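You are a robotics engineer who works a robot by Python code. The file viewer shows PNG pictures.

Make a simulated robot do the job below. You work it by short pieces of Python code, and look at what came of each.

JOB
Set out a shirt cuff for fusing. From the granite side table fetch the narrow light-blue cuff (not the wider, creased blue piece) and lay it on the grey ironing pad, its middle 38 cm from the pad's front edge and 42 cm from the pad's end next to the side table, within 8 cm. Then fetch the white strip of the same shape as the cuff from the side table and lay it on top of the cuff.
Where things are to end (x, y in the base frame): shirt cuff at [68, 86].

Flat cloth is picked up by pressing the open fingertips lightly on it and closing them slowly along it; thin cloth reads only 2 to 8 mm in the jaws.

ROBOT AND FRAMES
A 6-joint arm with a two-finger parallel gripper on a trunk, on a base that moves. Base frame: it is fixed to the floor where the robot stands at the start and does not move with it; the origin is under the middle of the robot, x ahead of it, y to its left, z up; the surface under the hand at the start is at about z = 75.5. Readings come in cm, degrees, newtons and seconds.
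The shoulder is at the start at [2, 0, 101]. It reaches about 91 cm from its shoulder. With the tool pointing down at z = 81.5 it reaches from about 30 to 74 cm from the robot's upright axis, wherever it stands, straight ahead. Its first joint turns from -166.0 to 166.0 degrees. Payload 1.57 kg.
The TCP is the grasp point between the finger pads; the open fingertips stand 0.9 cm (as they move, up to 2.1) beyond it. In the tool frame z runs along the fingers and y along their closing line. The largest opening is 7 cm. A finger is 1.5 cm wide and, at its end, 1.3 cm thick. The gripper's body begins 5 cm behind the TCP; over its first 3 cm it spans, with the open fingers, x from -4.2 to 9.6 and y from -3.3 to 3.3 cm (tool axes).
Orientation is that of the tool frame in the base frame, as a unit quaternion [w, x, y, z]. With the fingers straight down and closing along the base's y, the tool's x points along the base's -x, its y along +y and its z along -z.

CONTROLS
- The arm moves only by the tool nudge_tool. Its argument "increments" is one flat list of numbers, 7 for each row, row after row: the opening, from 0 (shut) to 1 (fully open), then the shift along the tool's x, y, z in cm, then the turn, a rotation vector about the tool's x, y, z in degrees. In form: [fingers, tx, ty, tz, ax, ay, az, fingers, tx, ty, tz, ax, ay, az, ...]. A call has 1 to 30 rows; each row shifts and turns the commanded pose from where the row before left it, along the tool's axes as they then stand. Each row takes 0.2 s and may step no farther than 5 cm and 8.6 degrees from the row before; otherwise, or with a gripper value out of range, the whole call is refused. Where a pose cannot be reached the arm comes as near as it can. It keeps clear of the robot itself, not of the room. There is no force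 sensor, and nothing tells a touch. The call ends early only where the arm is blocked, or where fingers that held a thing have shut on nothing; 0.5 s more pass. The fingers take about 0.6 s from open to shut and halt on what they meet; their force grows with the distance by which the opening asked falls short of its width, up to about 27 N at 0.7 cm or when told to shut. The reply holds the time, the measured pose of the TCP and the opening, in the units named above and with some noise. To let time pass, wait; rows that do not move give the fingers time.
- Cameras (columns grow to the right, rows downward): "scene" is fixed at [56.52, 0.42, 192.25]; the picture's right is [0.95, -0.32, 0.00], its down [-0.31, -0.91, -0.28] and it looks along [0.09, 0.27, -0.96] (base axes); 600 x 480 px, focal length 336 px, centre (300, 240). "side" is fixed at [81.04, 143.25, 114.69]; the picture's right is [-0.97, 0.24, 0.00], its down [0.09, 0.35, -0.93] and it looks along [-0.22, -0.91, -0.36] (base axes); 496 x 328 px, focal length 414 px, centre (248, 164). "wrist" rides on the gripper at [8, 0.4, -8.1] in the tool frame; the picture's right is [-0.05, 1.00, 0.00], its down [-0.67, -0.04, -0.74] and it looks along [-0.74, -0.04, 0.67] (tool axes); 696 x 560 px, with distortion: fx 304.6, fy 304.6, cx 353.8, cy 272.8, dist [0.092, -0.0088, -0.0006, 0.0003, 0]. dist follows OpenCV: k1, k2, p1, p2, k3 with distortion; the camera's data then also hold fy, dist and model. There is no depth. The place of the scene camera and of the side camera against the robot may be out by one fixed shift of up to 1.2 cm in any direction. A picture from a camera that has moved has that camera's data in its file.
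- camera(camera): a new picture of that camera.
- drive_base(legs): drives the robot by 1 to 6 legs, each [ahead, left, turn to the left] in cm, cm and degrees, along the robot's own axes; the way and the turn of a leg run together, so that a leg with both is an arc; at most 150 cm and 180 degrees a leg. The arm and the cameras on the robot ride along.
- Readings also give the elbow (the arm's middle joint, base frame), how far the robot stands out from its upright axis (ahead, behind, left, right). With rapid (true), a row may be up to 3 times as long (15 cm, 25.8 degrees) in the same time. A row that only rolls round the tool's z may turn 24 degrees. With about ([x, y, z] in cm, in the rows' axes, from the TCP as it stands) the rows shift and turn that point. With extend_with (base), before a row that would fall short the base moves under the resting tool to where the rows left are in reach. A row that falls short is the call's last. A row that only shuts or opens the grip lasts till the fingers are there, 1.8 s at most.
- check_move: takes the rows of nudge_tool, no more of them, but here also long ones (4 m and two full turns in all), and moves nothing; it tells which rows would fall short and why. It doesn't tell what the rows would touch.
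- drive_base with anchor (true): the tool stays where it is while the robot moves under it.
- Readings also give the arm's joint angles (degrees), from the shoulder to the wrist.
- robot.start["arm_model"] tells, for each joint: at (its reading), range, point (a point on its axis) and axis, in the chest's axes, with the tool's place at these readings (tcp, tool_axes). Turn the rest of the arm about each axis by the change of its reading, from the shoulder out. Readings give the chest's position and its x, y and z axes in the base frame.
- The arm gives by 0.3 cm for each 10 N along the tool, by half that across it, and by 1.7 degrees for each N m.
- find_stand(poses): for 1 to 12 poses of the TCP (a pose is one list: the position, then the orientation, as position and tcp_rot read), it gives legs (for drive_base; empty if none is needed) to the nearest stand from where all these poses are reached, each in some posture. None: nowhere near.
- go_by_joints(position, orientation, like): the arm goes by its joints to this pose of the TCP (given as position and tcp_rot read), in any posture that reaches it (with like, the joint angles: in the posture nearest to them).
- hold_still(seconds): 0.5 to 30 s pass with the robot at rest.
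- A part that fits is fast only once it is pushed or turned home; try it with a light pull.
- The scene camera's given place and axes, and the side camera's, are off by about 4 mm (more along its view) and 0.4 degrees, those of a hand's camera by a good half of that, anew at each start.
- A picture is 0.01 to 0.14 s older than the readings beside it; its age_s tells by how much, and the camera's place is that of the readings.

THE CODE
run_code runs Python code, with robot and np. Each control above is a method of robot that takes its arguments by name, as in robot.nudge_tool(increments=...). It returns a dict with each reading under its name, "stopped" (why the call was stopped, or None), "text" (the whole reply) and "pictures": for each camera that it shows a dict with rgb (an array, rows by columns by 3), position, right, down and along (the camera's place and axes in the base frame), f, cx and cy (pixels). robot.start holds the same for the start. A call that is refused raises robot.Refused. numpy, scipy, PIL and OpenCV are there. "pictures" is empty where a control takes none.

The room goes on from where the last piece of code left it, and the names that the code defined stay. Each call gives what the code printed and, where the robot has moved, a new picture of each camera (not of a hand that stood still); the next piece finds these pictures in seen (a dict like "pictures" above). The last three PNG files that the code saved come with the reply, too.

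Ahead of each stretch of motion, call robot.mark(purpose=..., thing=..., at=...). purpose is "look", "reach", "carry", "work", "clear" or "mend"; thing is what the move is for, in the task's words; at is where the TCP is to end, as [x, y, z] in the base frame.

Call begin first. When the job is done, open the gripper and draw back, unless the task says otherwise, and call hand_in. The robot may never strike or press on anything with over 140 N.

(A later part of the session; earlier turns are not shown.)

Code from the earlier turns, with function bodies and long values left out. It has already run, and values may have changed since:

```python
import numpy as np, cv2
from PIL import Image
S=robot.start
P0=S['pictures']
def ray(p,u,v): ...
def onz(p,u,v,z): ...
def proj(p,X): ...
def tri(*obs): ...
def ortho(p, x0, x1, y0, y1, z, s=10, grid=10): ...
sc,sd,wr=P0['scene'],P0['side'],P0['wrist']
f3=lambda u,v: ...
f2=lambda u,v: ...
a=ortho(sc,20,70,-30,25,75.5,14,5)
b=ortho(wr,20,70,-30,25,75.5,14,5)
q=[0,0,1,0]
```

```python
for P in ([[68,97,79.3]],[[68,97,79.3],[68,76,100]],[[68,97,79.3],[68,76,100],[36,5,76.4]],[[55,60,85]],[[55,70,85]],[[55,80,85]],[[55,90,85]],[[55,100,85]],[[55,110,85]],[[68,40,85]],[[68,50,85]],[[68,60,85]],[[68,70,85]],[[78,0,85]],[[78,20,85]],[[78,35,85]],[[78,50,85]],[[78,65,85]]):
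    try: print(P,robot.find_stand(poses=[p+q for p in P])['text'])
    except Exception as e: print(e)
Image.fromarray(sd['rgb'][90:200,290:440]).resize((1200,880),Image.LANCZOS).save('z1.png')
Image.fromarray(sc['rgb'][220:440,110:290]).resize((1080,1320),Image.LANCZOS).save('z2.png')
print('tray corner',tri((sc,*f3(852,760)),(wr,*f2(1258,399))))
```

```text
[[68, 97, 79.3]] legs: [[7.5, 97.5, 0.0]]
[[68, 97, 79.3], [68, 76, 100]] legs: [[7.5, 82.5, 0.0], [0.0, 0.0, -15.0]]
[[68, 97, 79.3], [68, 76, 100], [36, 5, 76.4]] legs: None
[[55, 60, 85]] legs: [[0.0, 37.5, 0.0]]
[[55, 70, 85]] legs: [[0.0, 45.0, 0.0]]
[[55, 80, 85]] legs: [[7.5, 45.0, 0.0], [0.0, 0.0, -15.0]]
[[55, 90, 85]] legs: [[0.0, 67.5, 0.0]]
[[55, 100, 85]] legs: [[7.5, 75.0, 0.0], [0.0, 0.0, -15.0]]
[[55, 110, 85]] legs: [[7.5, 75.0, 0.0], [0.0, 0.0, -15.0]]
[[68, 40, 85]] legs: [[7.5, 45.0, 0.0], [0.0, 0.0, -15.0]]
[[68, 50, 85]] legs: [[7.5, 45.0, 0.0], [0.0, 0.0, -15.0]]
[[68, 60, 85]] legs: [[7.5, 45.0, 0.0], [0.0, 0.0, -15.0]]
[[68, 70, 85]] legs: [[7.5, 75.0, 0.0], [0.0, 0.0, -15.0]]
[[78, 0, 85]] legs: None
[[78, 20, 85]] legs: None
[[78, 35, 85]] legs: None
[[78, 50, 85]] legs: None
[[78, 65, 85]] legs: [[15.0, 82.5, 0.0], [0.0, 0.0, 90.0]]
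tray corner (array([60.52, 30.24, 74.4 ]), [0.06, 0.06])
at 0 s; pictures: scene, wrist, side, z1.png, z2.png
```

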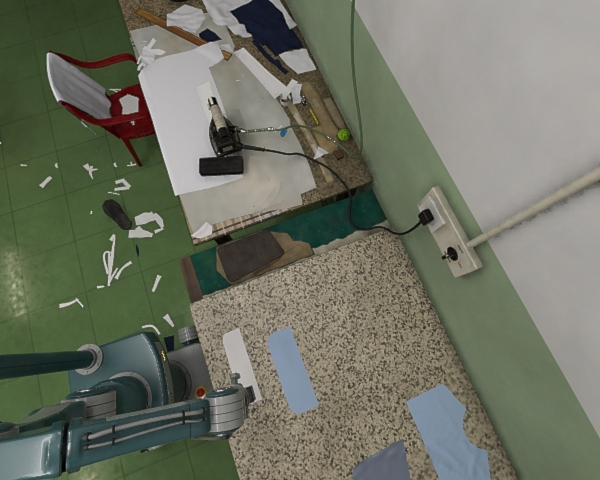

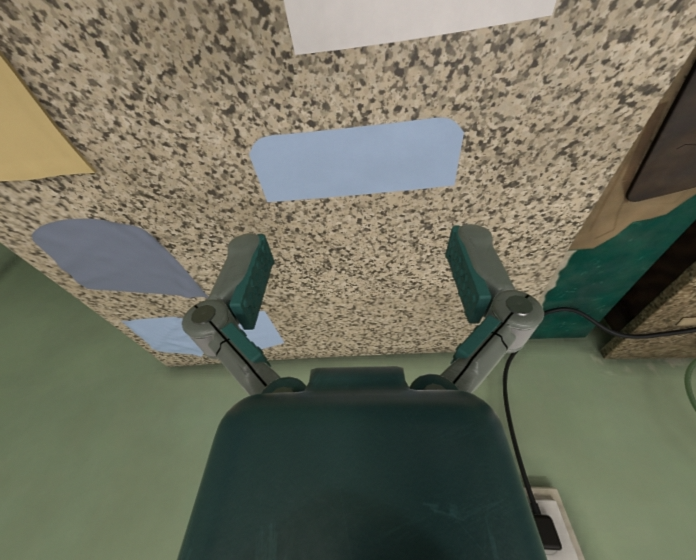

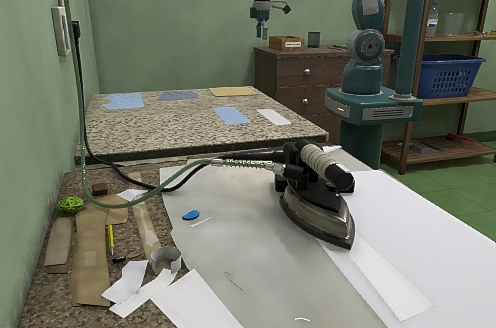

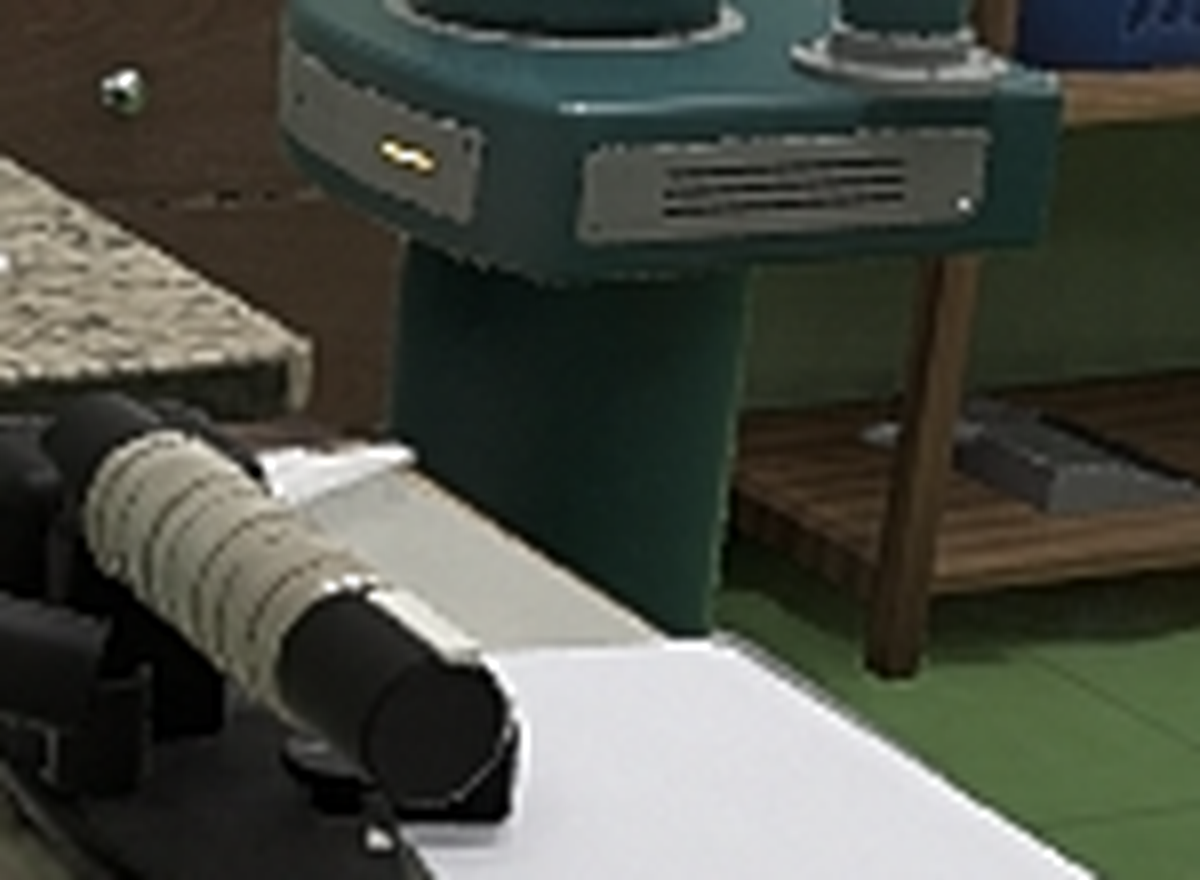

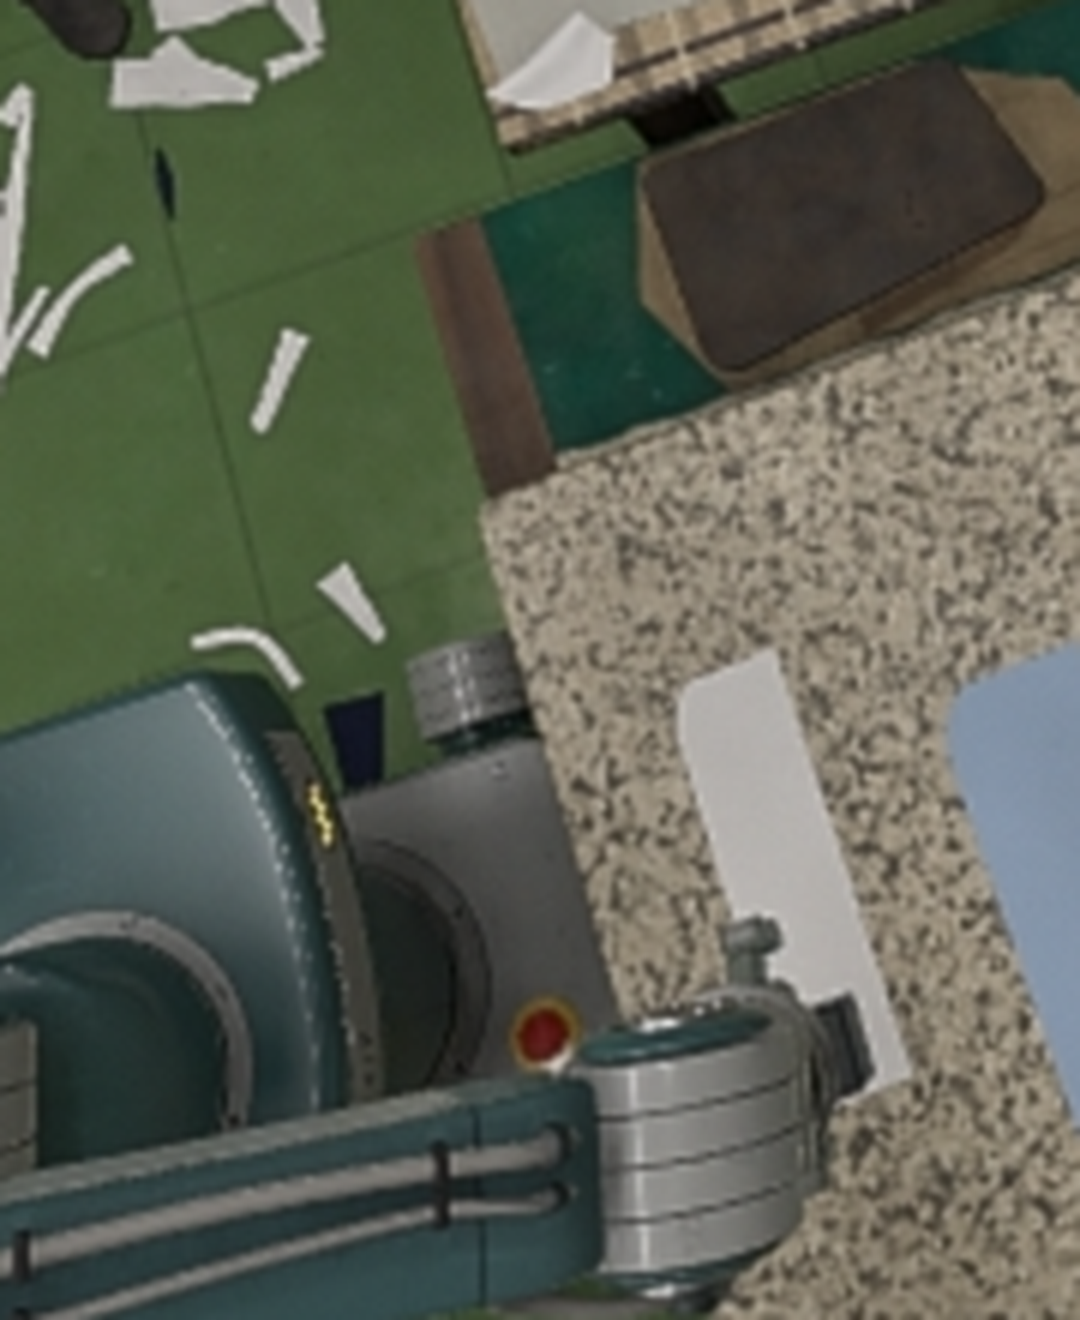

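```python
from scipy.spatial.transform import Rotation as Rot, Slerp
from scipy.interpolate import CubicSpline, PchipInterpolator
def q2R(q): return Rot.from_quat([q[1],q[2],q[3],q[0]])
DOWN=q2R([0,0,1,0])
def ori(yaw=0,tilt=0): return Rot.from_euler('z',yaw,degrees=True)*Rot.from_euler('x',tilt,degrees=True)*DOWN
st={'p':np.array(S['position'],float),'R':q2R(S['tcp_rot']),'g':1.0,'r':S}
def rows_for(poses,p=None,R=None):
    p=st['p'] if p is None else p; R=st['R'] if R is None else R
    rows=[]
    for P,Q,g in poses:
        rows+= [float(g)]+[float(v) for v in R.inv().apply(np.array(P)-p)]+[float(v) for v in (R.inv()*Q).as_rotvec(degrees=True)]
        p,R=np.array(P,float),Q
    return rows
def run(poses):
    r=robot.nudge_tool(increments=rows_for(poses))
    st.update(p=np.array(poses[-1][0],float),R=poses[-1][1],g=poses[-1][2],r=r)
    e=(st['R'].inv()*q2R(r['tcp_rot'])).as_rotvec(degrees=True)
    print('stopped',r['stopped'],'| cmd',st['p'].round(2),'meas',r['position'],'rot err',e.round(2),'gap',r['finger_gap'],'t',r['time_s'])
    return r
def bez(ctrl,R1=None,g1=None,vmax=4.0,n=None):
    # smooth Bezier way from the commanded pose, eased at both ends
    from math import comb
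    C=np.array([st['p']]+[np.array(c,float) for c in ctrl]);k=len(C)-1
    t=np.linspace(0,1,400)[:,None]
    B=sum(comb(k,i)*t**i*(1-t)**(k-i)*C[i] for i in range(k+1))
    s=np.r_[0,np.cumsum(np.linalg.norm(np.diff(B,axis=0),axis=1))]
    n=n or max(3,int(np.ceil(1.5*s[-1]/vmax)))
    u=np.arange(1,n+1)/n;u=u*u*(3-2*u)
    R1=st['R'] if R1 is None else R1; g1=st['g'] if g1 is None else g1
    sl=Slerp([0,1],Rot.concatenate([st['R'],R1]))
    return [(np.array([np.interp(a*s[-1],s,B[:,j]) for j in range(3)]),sl(a),st['g']+(g1-st['g'])*a) for a in u]
YAW=2.4
G1=np.array([51.35,0.15,80.5])
robot.mark(purpose='reach',thing='light-blue shirt cuff',at=[51.35,0.15,76.7])
r=run(bez([[50,-0.7,95],G1],ori(YAW),6/7))
Image.fromarray(ortho(r['pictures']['wrist'],42,64,-24,12,75.6,28,2)).save('o_w.png') if r['pictures'] else None
print(r['text'])
```

```text
stopped None | cmd [51.35  0.15 80.5 ] meas [51.31, 0.2, 80.74] rot err [-0.    0.11  0.11] gap 5.96 t 3.3
time_s: 3.3
position: [51.31, 0.2, 80.74]
tcp_rot: [-0.001, -0.02, 1.0, 0.0]
finger_gap: 5.96
joint angles: [-0.1, 38.3, 0.0, 106.5, 0.1, 35.2, -2.3]
elbow: [27.41, 0.23, 127.14]
joints allow a turn about the tool's z of: [170.0, -170.0]
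robot x, y, heading: [0.1, 0.22, 0.1]
stands out: [56.0, 32.5, 28.5, 28.5]
chest position: [0.23, -0.0, 100.95]
chest axes: [[1.0, 0.0, -0.0015], [0.0, 1.0, -0.0007], [0.0015, 0.0007, 1.0]]
at 3 s; pictures: scene, wrist, side
```

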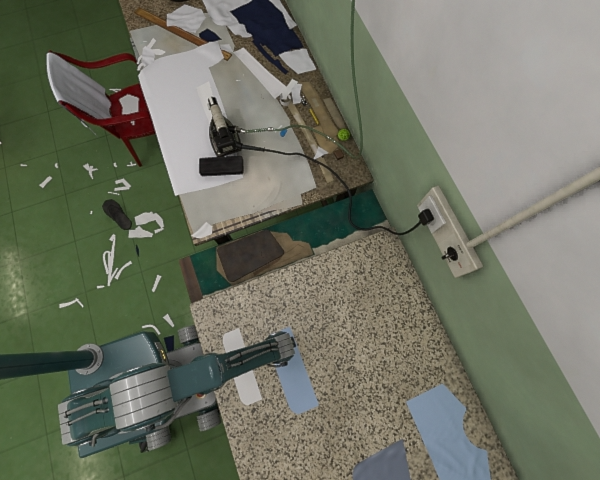

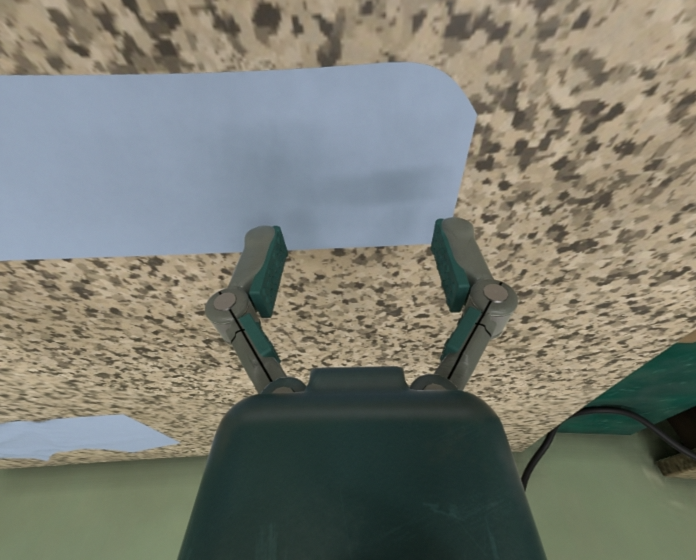

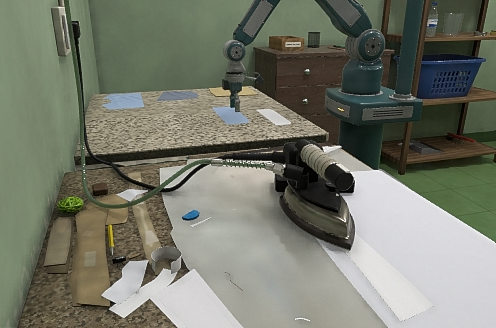

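```python
w1=seen['wrist'];sc1=seen['scene']
print({a:b for a,b in w1.items() if a!='rgb'})
Image.fromarray(np.hstack([ortho(wr,42,64,-14,14,75.5,28,2),ortho(w1,42,64,-14,14,75.5,28,2)])).save('o_w.png')
# table height from the granite's grain in both wrist pictures
for box in ([48,58,7,15],[57,63,-14,-6],[44,46.3,-8,8],[57.5,64,-2,3]):
    best=[]
    for z in np.arange(74.5,76.6,0.1):
        a=cv2.cvtColor(ortho(wr,*box,z,10,0),cv2.COLOR_RGB2GRAY).astype(float);b=cv2.cvtColor(ortho(w1,*box,z,10,0),cv2.COLOR_RGB2GRAY).astype(float)
        best.append((np.corrcoef(a.ravel(),b.ravel())[0,1].round(2),z.round(1)))
    print(box,max(best))
def tool_pt(p,r,u,v,x):
    o,d=ray(p,u,v);R=q2R(r['tcp_rot']);o=R.inv().apply(o-np.array(r['position']));d=R.inv().apply(d)
    return (o+d*(x-o[0])/d[0]).round(2)
print('open',[tool_pt(wr,S,u,v,.75) for u,v in [(264,234),(453,226),(203,314),(519,304)]])
print('6cm',[tool_pt(w1,r,u,v,.75) for u,v in [(279,226),(438,219),(225,301),(496,293)]])
Image.fromarray(sc1['rgb'][280:480,40:340]).resize((1500,1000),Image.LANCZOS).save('z2.png')
print(robot.camera(camera='wrist')['text'])
```

```text
{'position': array([43.28,  0.24, 89.02]), 'right': array([0.0137, 0.9999, 0.0016]), 'down': array([ 0.6679, -0.0103,  0.7442]), 'along': array([ 0.7441, -0.0091, -0.668 ]), 'f': 304.6, 'cx': 353.8, 'cy': 272.8, 'fy': 304.6, 'dist': array([ 0.092 , -0.0088, -0.0006,  0.0003,  0.    ]), 'model': 'radial', 'age_s': 0.029}
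[48, 58, 7, 15] (np.float64(0.55), np.float64(75.8))
[57, 63, -14, -6] (np.float64(0.33), np.float64(75.8))
[44, 46.3, -8, 8] (np.float64(0.07), np.float64(75.7))
[57.5, 64, -2, 3] (np.float64(0.95), np.float64(75.9))
open [array([ 0.75, -3.18,  0.4 ]), array([0.75, 3.69, 0.38]), array([ 0.75, -4.26, -3.08]), array([ 0.75,  4.72, -3.09])]
6cm [array([ 0.75, -2.84,  0.77]), array([0.75, 3.09, 0.77]), array([ 0.75, -3.9 , -2.69]), array([ 0.75,  4.09, -2.73])]
taken
at 3 s; pictures: o_w.png, z2.png
```

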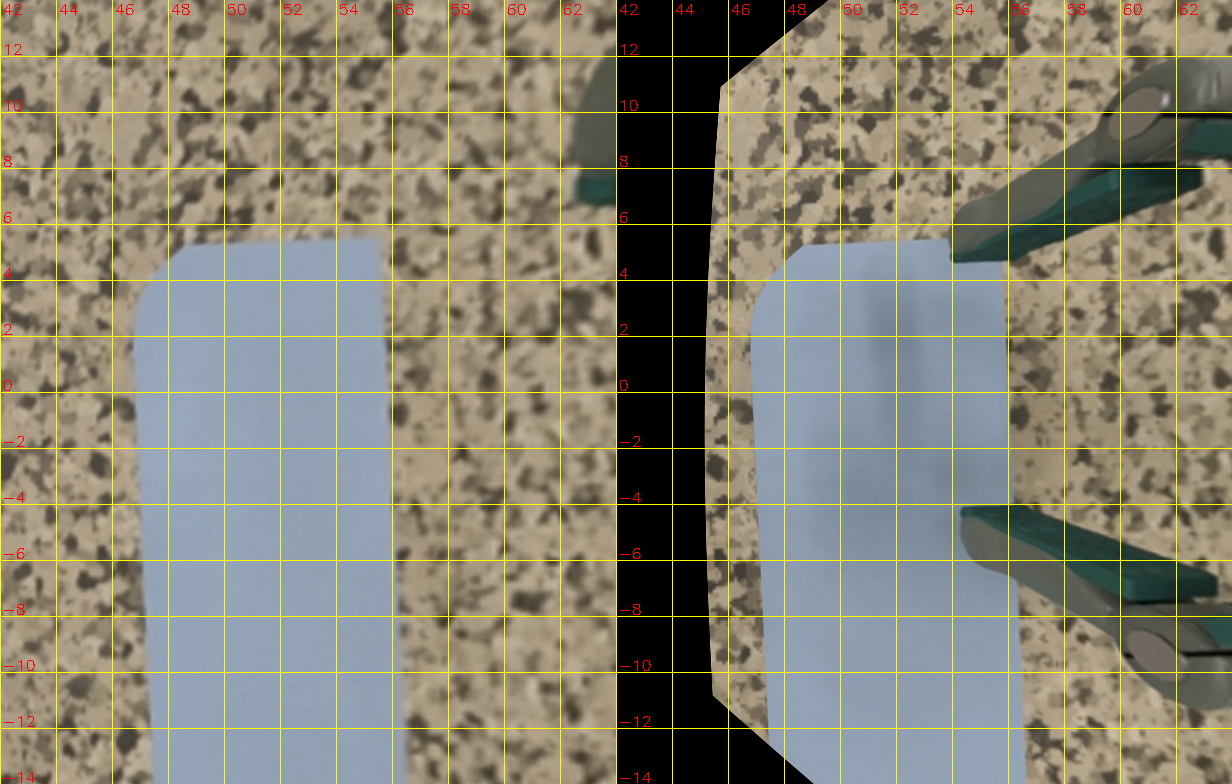

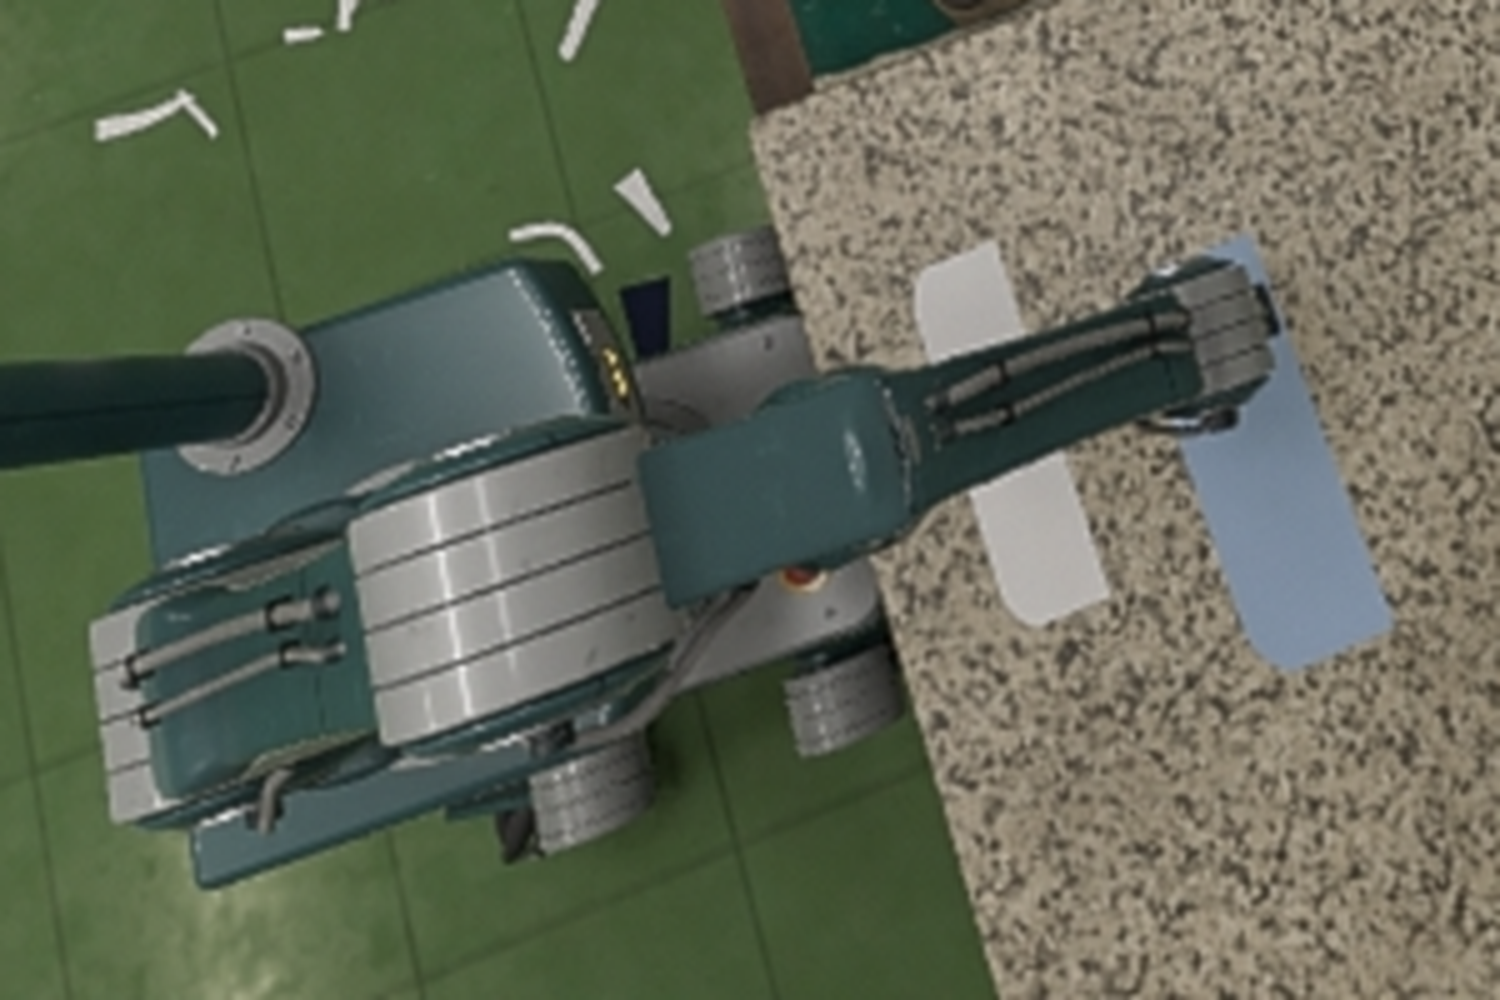

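```python
def ext(g): return 0.9+np.sqrt(5.7**2-(g/2)**2)-np.sqrt(5.7**2-3.5**2)
r=run(bez([[51.35,0.15,76.45]],n=5))
print(r['text'])
```

```text
stopped None | cmd [51.35  0.15 76.45] meas [51.25, 0.09, 76.88] rot err [-0.    0.11  0.11] gap 6.05 t 4.7
time_s: 4.7
position: [51.25, 0.09, 76.88]
tcp_rot: [-0.001, -0.02, 1.0, 0.0]
finger_gap: 6.05
joint angles: [-0.1, 43.0, 0.0, 106.1, 0.1, 31.0, -2.3]
elbow: [29.68, 0.24, 124.96]
joints allow a turn about the tool's z of: [170.0, -170.0]
robot x, y, heading: [0.1, 0.22, 0.1]
stands out: [56.0, 32.5, 28.5, 28.5]
chest position: [0.21, 0.01, 100.95]
chest axes: [[1.0, 0.0, -0.0012], [0.0, 1.0, -0.0007], [0.0012, 0.0007, 1.0]]
at 5 s; pictures: scene, wrist, side
```

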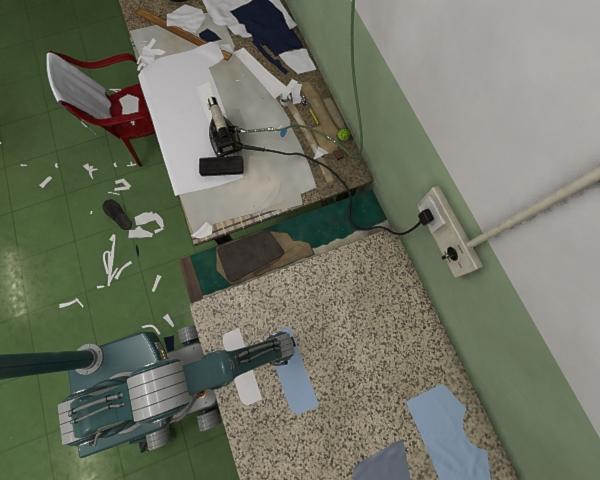

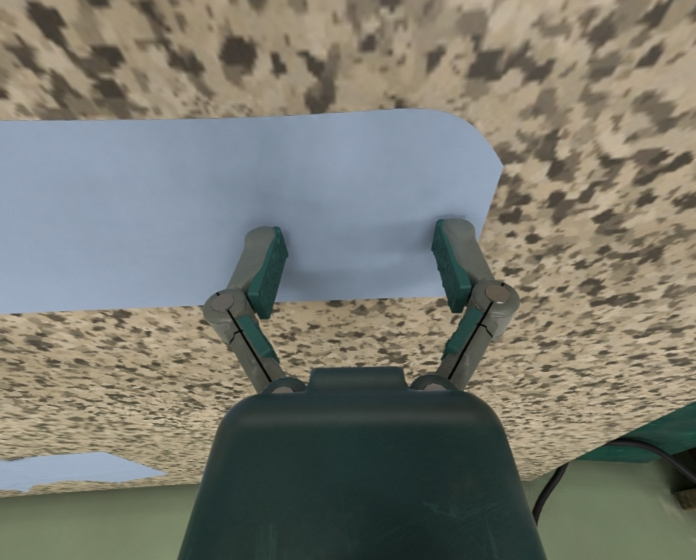

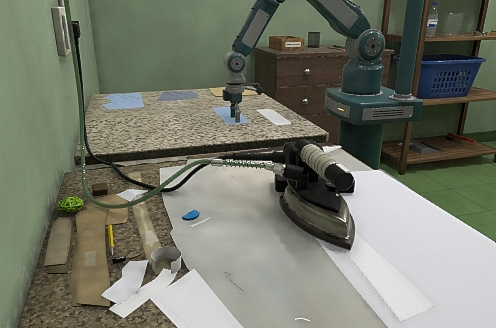

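```python
p0=st['p'].copy();gs=list(np.arange(5.5,-0.01,-0.5))+[0,0];prev=6.0;poses=[]
for g in gs:
    poses.append((p0+[0,0,ext(prev)-ext(6.0)],st['R'],max(g,0)/7));prev=g
r=run(poses)
```

```text
stopped None | cmd [51.35  0.15 77.3 ] meas [51.27, 0.28, 77.57] rot err [0.11 0.   0.34] gap 0.2 t 8.3
at 8 s; pictures: scene, wrist, side
```

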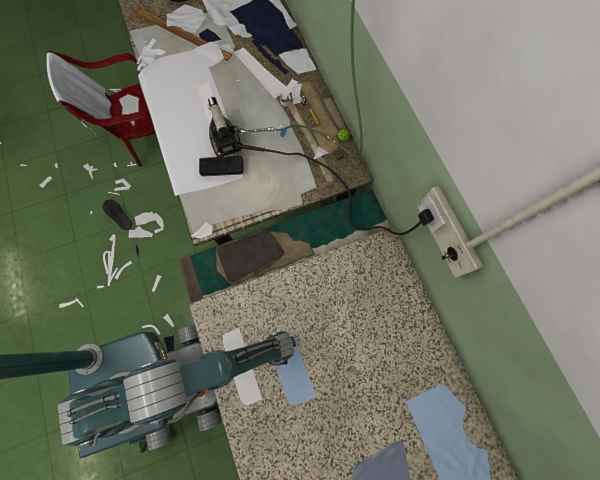

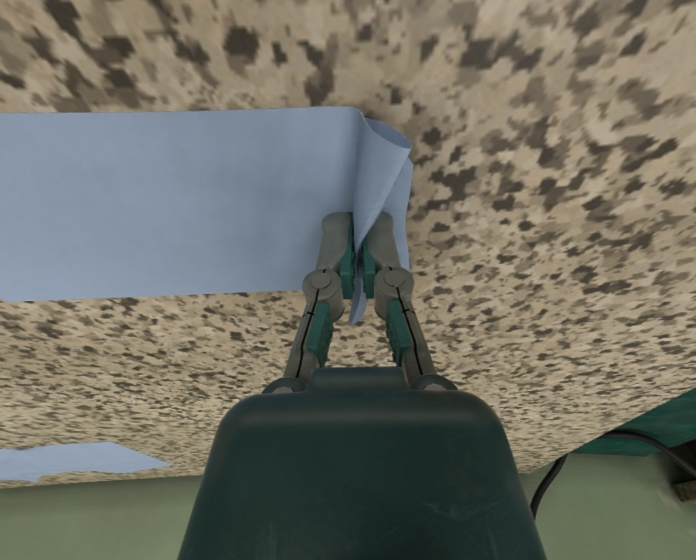

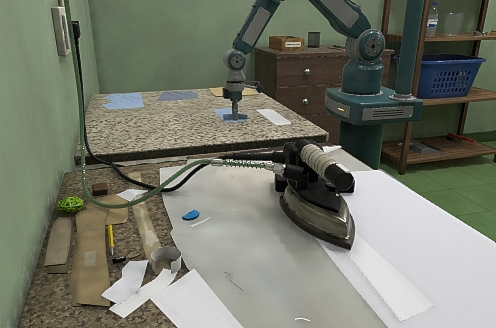

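```python
robot.mark(purpose='carry',thing='light-blue shirt cuff',at=[67.6,95,80.5])
poses=bez([[51.5,-2,100],[60.5,15,113]])
print(robot.check_move(increments=rows_for(poses))['text'])
r=run(poses)
```

```text
every row is in reach
stopped None | cmd [ 60.5  15.  113. ] meas [60.27, 15.09, 113.24] rot err [0.11 0.   0.34] gap 0.2 t 11.9
at 12 s; pictures: scene, wrist, side
```

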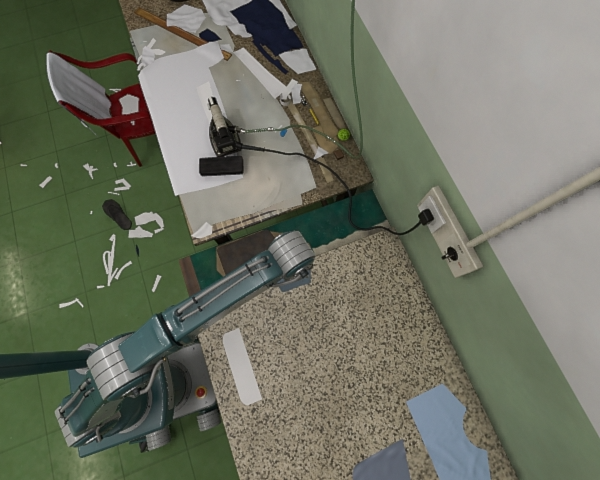

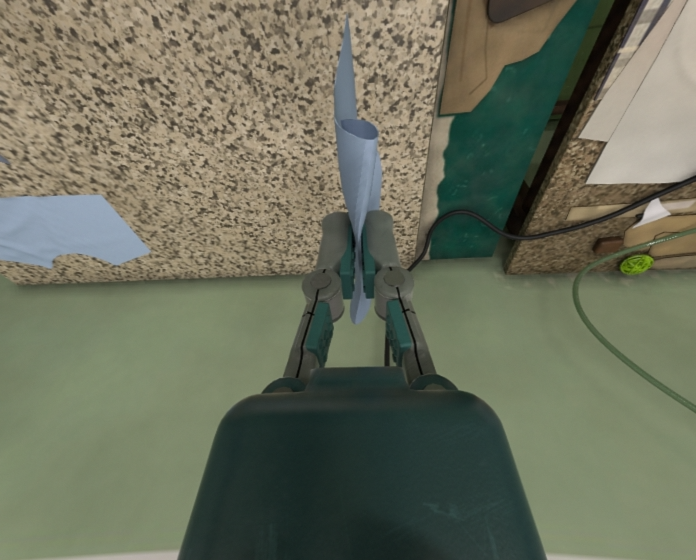

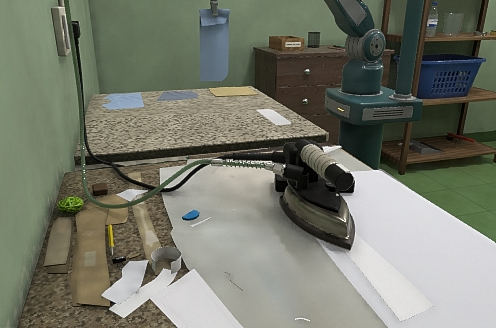

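```python
def ony(p,u,v,y):
    o,d=ray(p,u,v); return (o+d*(y-o[1])/d[1]).round(2)
s2=seen['side'];w2=seen['wrist']
print([ony(s2,u,v,15) for u,v in [(199,81),(222,81),(200,9),(229,9),(214,15)]])
Image.fromarray(s2['rgb'][0:100,170:260]).resize((900,1000),Image.LANCZOS).save('z1.png')
# hose and cord: nearest rays between the two fixed cameras
def curve(pts,n=200):
    pts=np.array(pts,float);s=np.r_[0,np.cumsum(np.linalg.norm(np.diff(pts,axis=0),axis=1))];t=np.linspace(0,s[-1],n)
    return np.stack([np.interp(t,s,pts[:,0]),np.interp(t,s,pts[:,1])],1)
hs=curve([(900,525),(840,505),(760,492),(670,488),(610,483),(570,495),(520,530),(470,570),(400,610),(330,618)])
for u,v in [(710,388),(730,393),(760,391),(790,389),(812,386),(840,387),(870,379),(900,377)]:
    c=[tri((sc,*f3(u,v)),(sd,*f3(*h))) for h in hs];print(min(c,key=lambda t:t[1][0]))
```

```text
[array([65.31, 15.  , 92.48]), array([58.11, 15.  , 92.18]), array([ 64.13,  15.  , 113.29]), array([ 55.52,  15.  , 113.27]), array([ 60.06,  15.  , 111.62])]
(array([58.23, 76.84, 86.61]), [0.02, 0.02])
(array([60.28, 75.3 , 86.74]), [0.02, 0.02])
(array([63.8 , 74.08, 87.18]), [0.02, 0.02])
(array([67.27, 73.1 , 87.3 ]), [0.01, 0.01])
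(array([69.86, 72.51, 87.49]), [0.0, 0.0])
(array([73.06, 71.42, 87.29]), [0.03, 0.03])
(array([77.06, 72.31, 85.81]), [0.03, 0.03])
(array([81.21, 73.11, 83.23]), [0.03, 0.03])
at 12 s; pictures: z1.png
```

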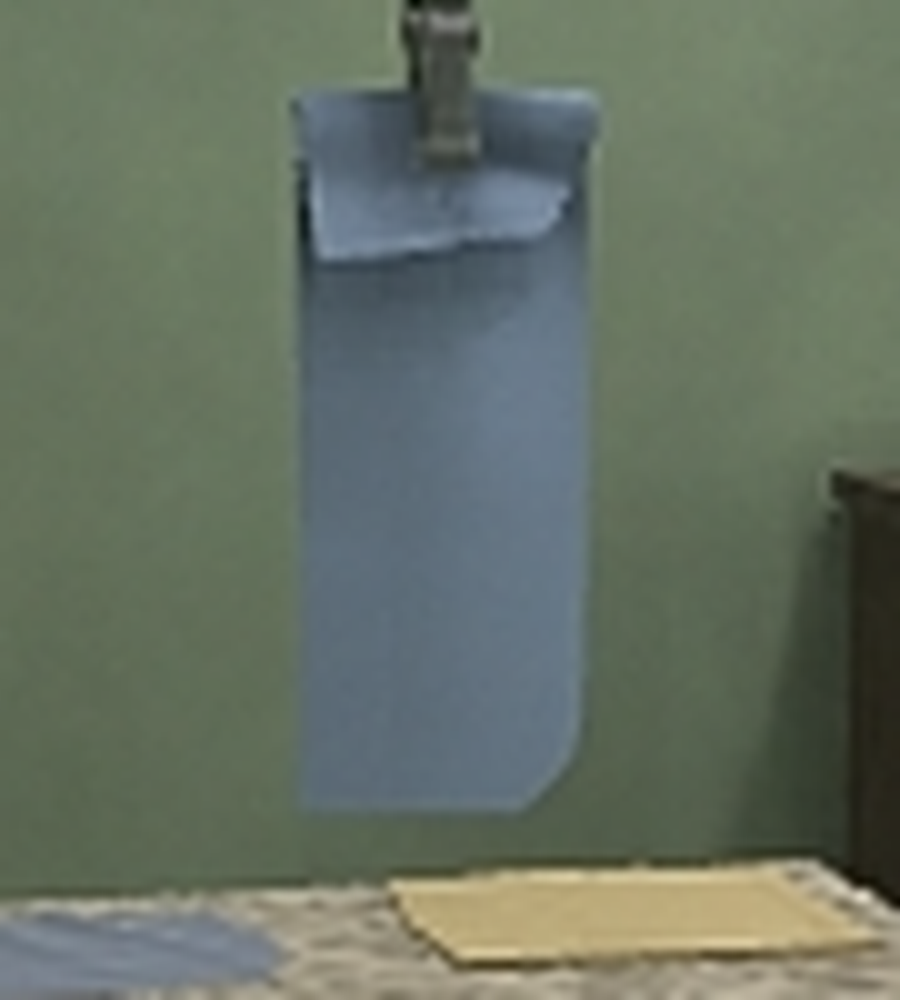

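```python
robot.mark(purpose='carry',thing='light-blue shirt cuff',at=[67.3,76.3,113.2])
r=robot.drive_base(legs=[[7,61.2,0]])
print(r['text'])
st.update(p=np.array(r['position'],float),R=q2R(r['tcp_rot']),r=r)
```

```text
time_s: 15.1
position: [60.72, 17.46, 113.1]
tcp_rot: [0.0, -0.018, 1.0, -0.001]
finger_gap: 0.2
joint angles: [-14.4, 35.9, 0.0, 53.1, -0.2, 90.9, 12.3]
elbow: [25.79, 8.23, 128.13]
robot x, y, heading: [0.21, 2.31, 0.0]
stands out: [65.1, 32.7, 30.5, 30.5]
chest position: [0.43, 2.49, 100.88]
chest axes: [[1.0, 0.0, -0.0016], [0.0, 1.0, -0.0013], [0.0016, 0.0013, 1.0]]
stopped in leg 1: the robot was blocked (the scanner: something stands in the base's way); the commanded pose is now the measured one
at 15 s; pictures: scene, wrist, side
```

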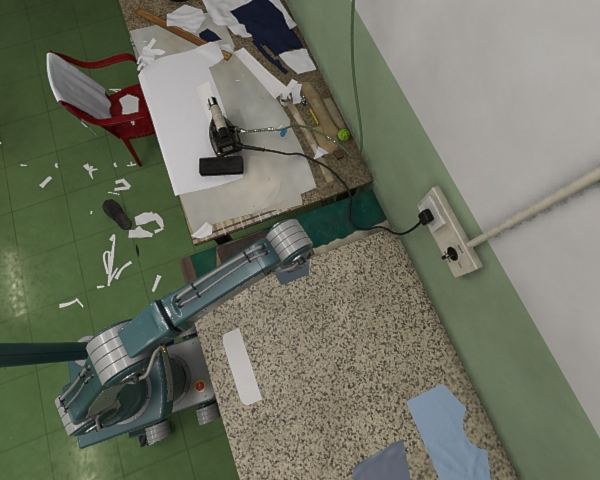

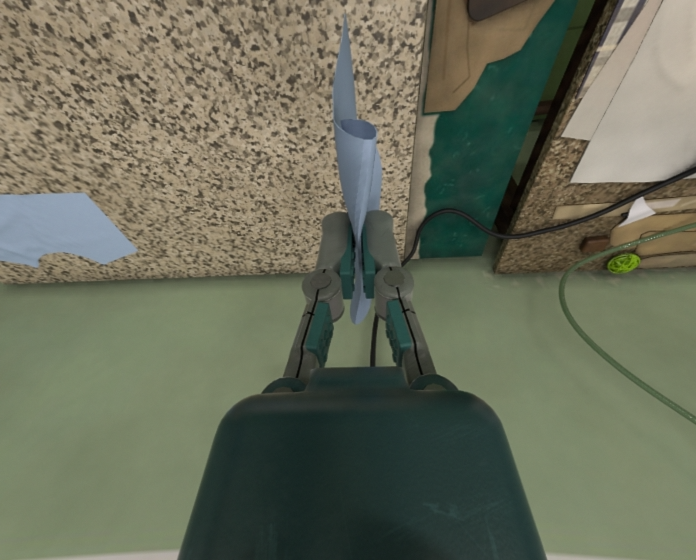

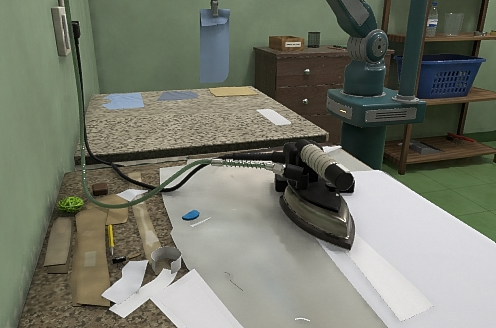

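```python
def avg(cam,n=6):
    ps=[robot.camera(camera=cam)['pictures'][cam] for _ in range(n)]
    p=dict(ps[-1]);p['rgb']=np.mean([a['rgb'] for a in ps],0).astype(np.uint8);return p
sc2=avg('scene');sd2=avg('side')
gam=lambda a:(255*(a/255.)**0.65).astype(np.uint8)
Image.fromarray(gam(sc2['rgb'][220:480,40:300])).resize((1430,1430),Image.LANCZOS).save('z2.png')
Image.fromarray(gam(np.hstack([ortho(sc1,-60,40,-50,80,20,7),ortho(sc2,-60,40,-50,80,20,7)]))).save('o_floor.png')
Image.fromarray(gam(sd2['rgb'][60:220,270:496])).resize((1356,960),Image.LANCZOS).save('z1.png')
```

```text
at 15 s; pictures: z2.png, o_floor.png, z1.png
```

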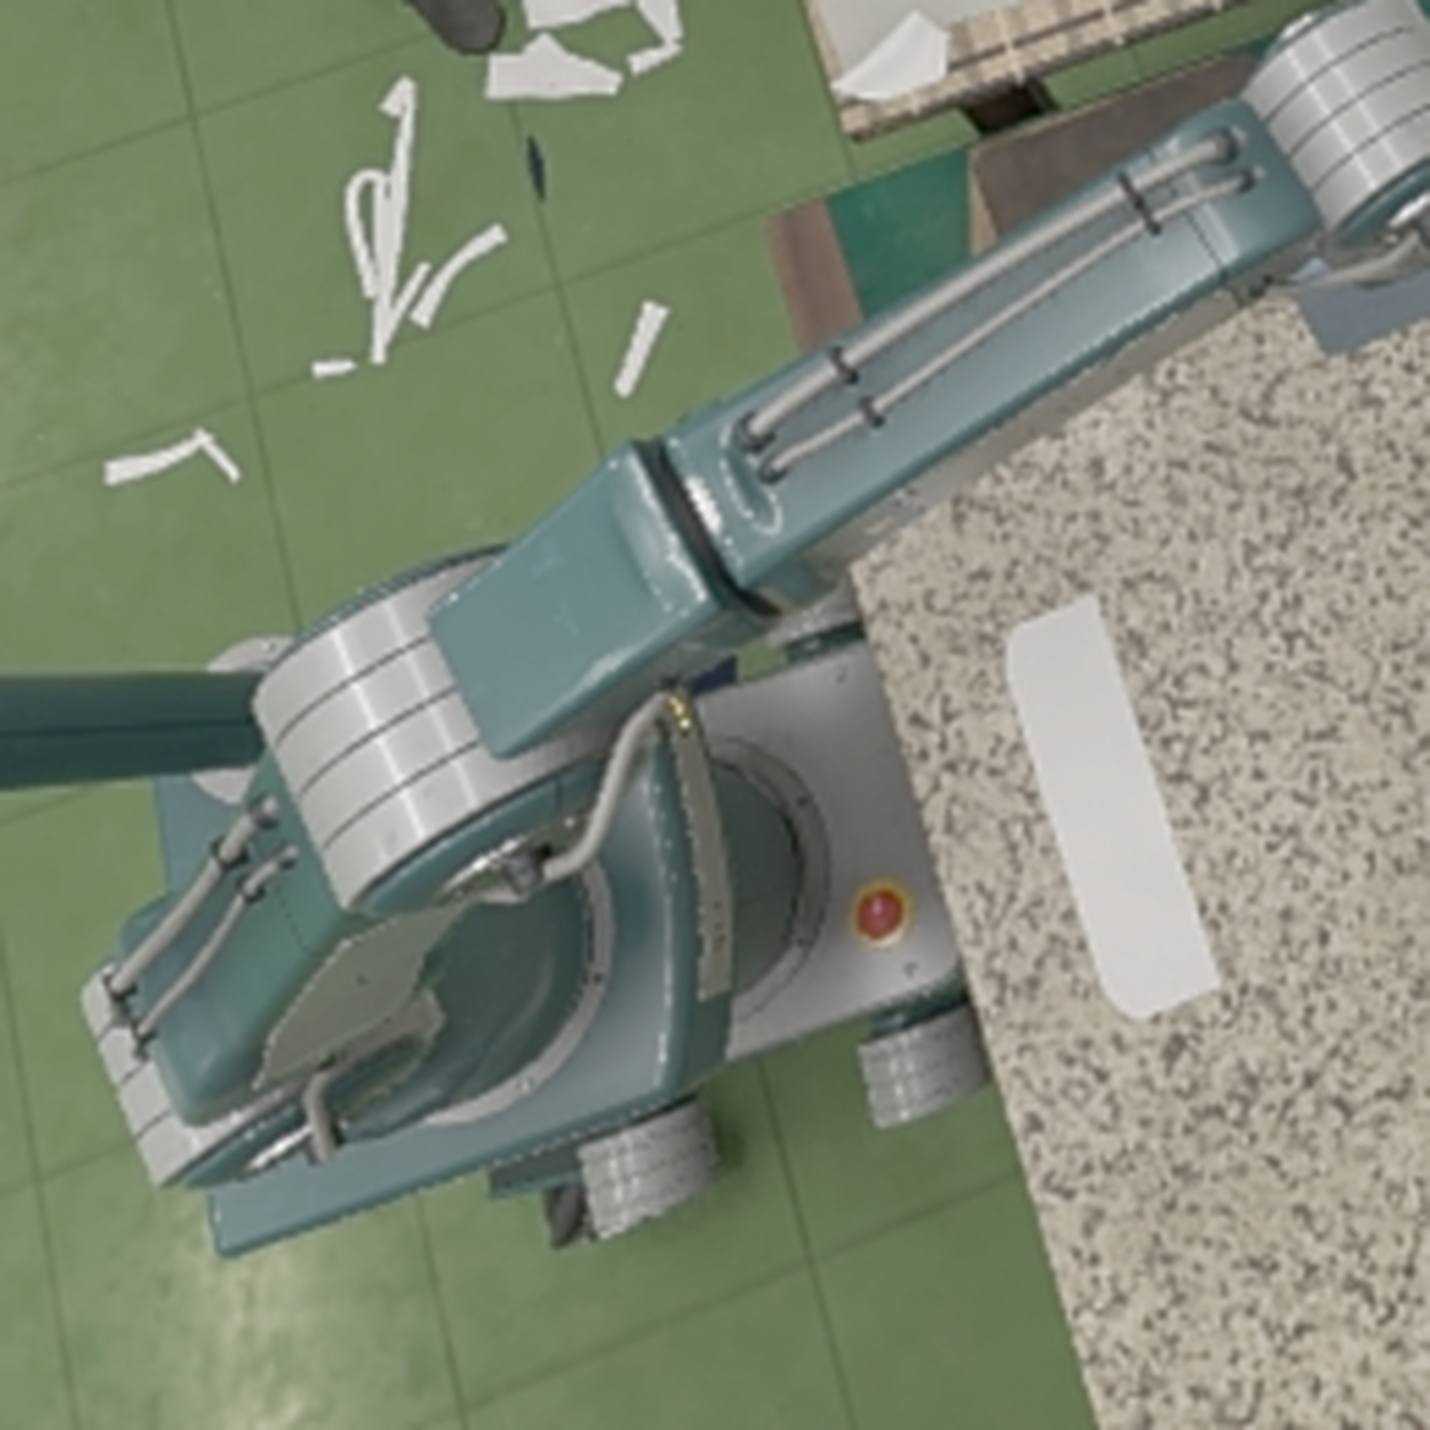

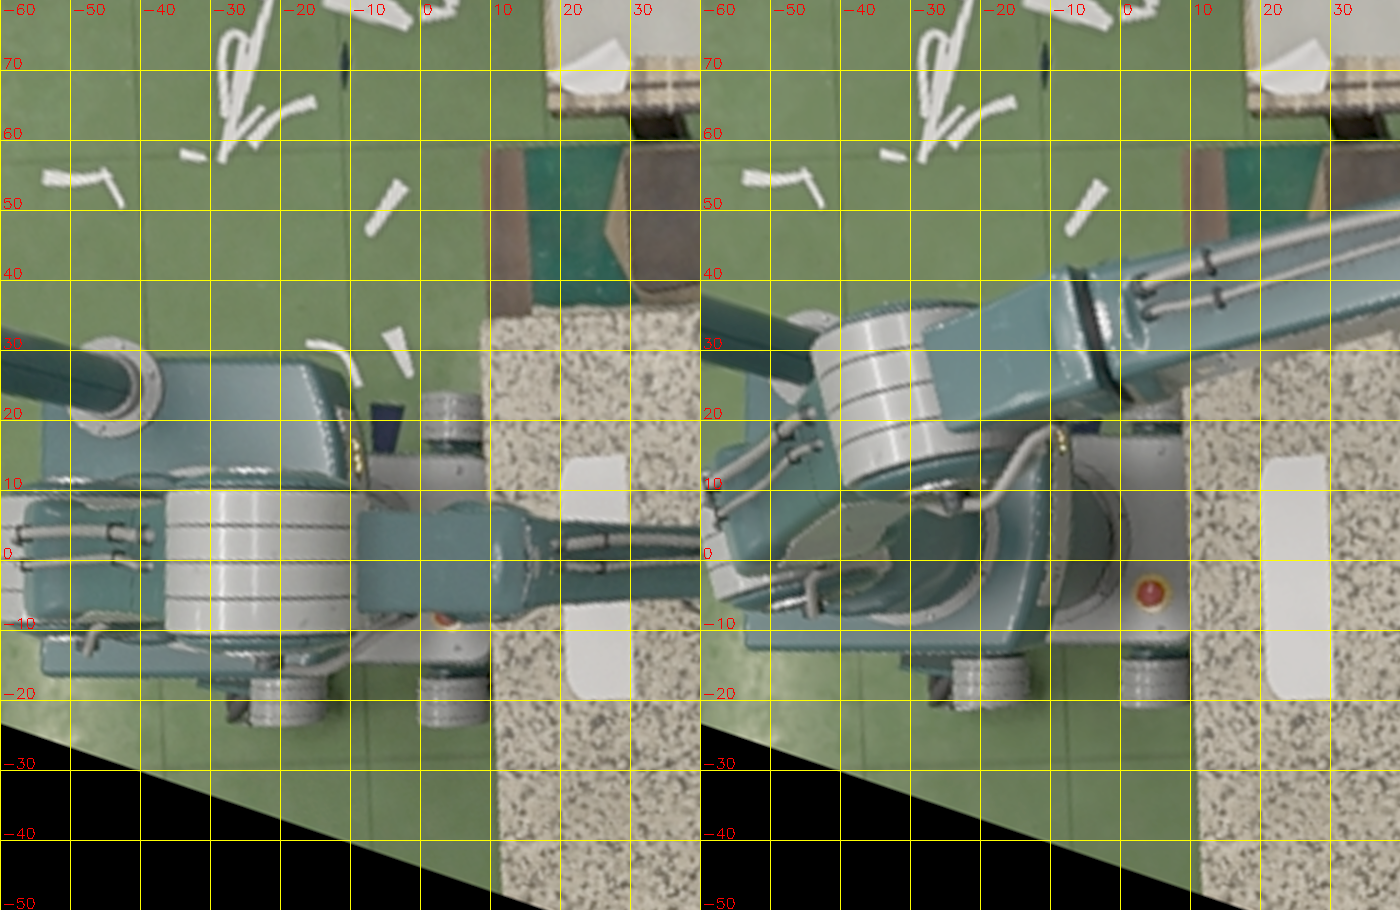

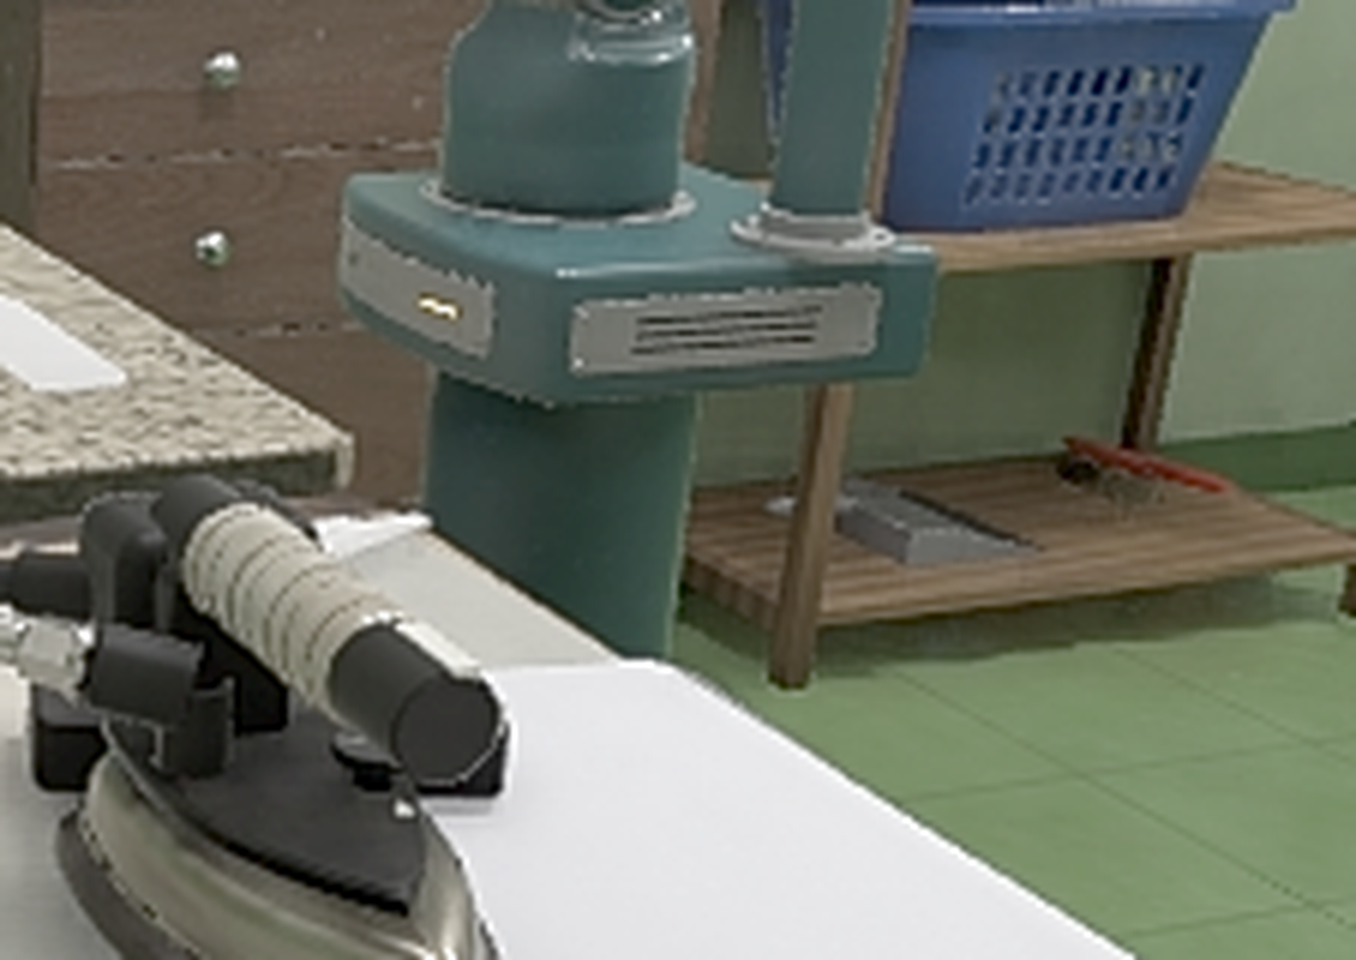

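```python
import time
bx,by,bh=r['robot x, y, heading']
def ring(x,y,rho,z=105):
    out=[]
    for a in (45,135,-45,-135):
        Q=ori(a).as_quat();out.append([x+2+rho*np.cos(np.radians(a)),y+rho*np.sin(np.radians(a)),z,Q[3],Q[0],Q[1],Q[2]])
    return [[float(v) for v in o] for o in out]
t=time.time()
for rho in (54,58,60,62,64,66,68):
    print(rho,robot.find_stand(poses=ring(bx-30,by+15,rho))['text'],round(time.time()-t,1))
```

```text
54 legs: [[-30.0, 15.0, 0.0], [0.0, 0.0, -15.0]] 0.2
58 legs: [[-22.5, 15.0, 0.0]] 0.4
60 legs: [[-30.0, 15.0, 0.0], [0.0, 0.0, -15.0]] 0.6
62 legs: [[-30.0, 15.0, 0.0], [0.0, 0.0, -15.0]] 0.7
64 legs: [[-30.0, 15.0, 0.0], [0.0, 0.0, -15.0]] 0.9
66 legs: None 1.1
68 legs: None 1.3
at 15 s; pictures: scene, wrist, side
```

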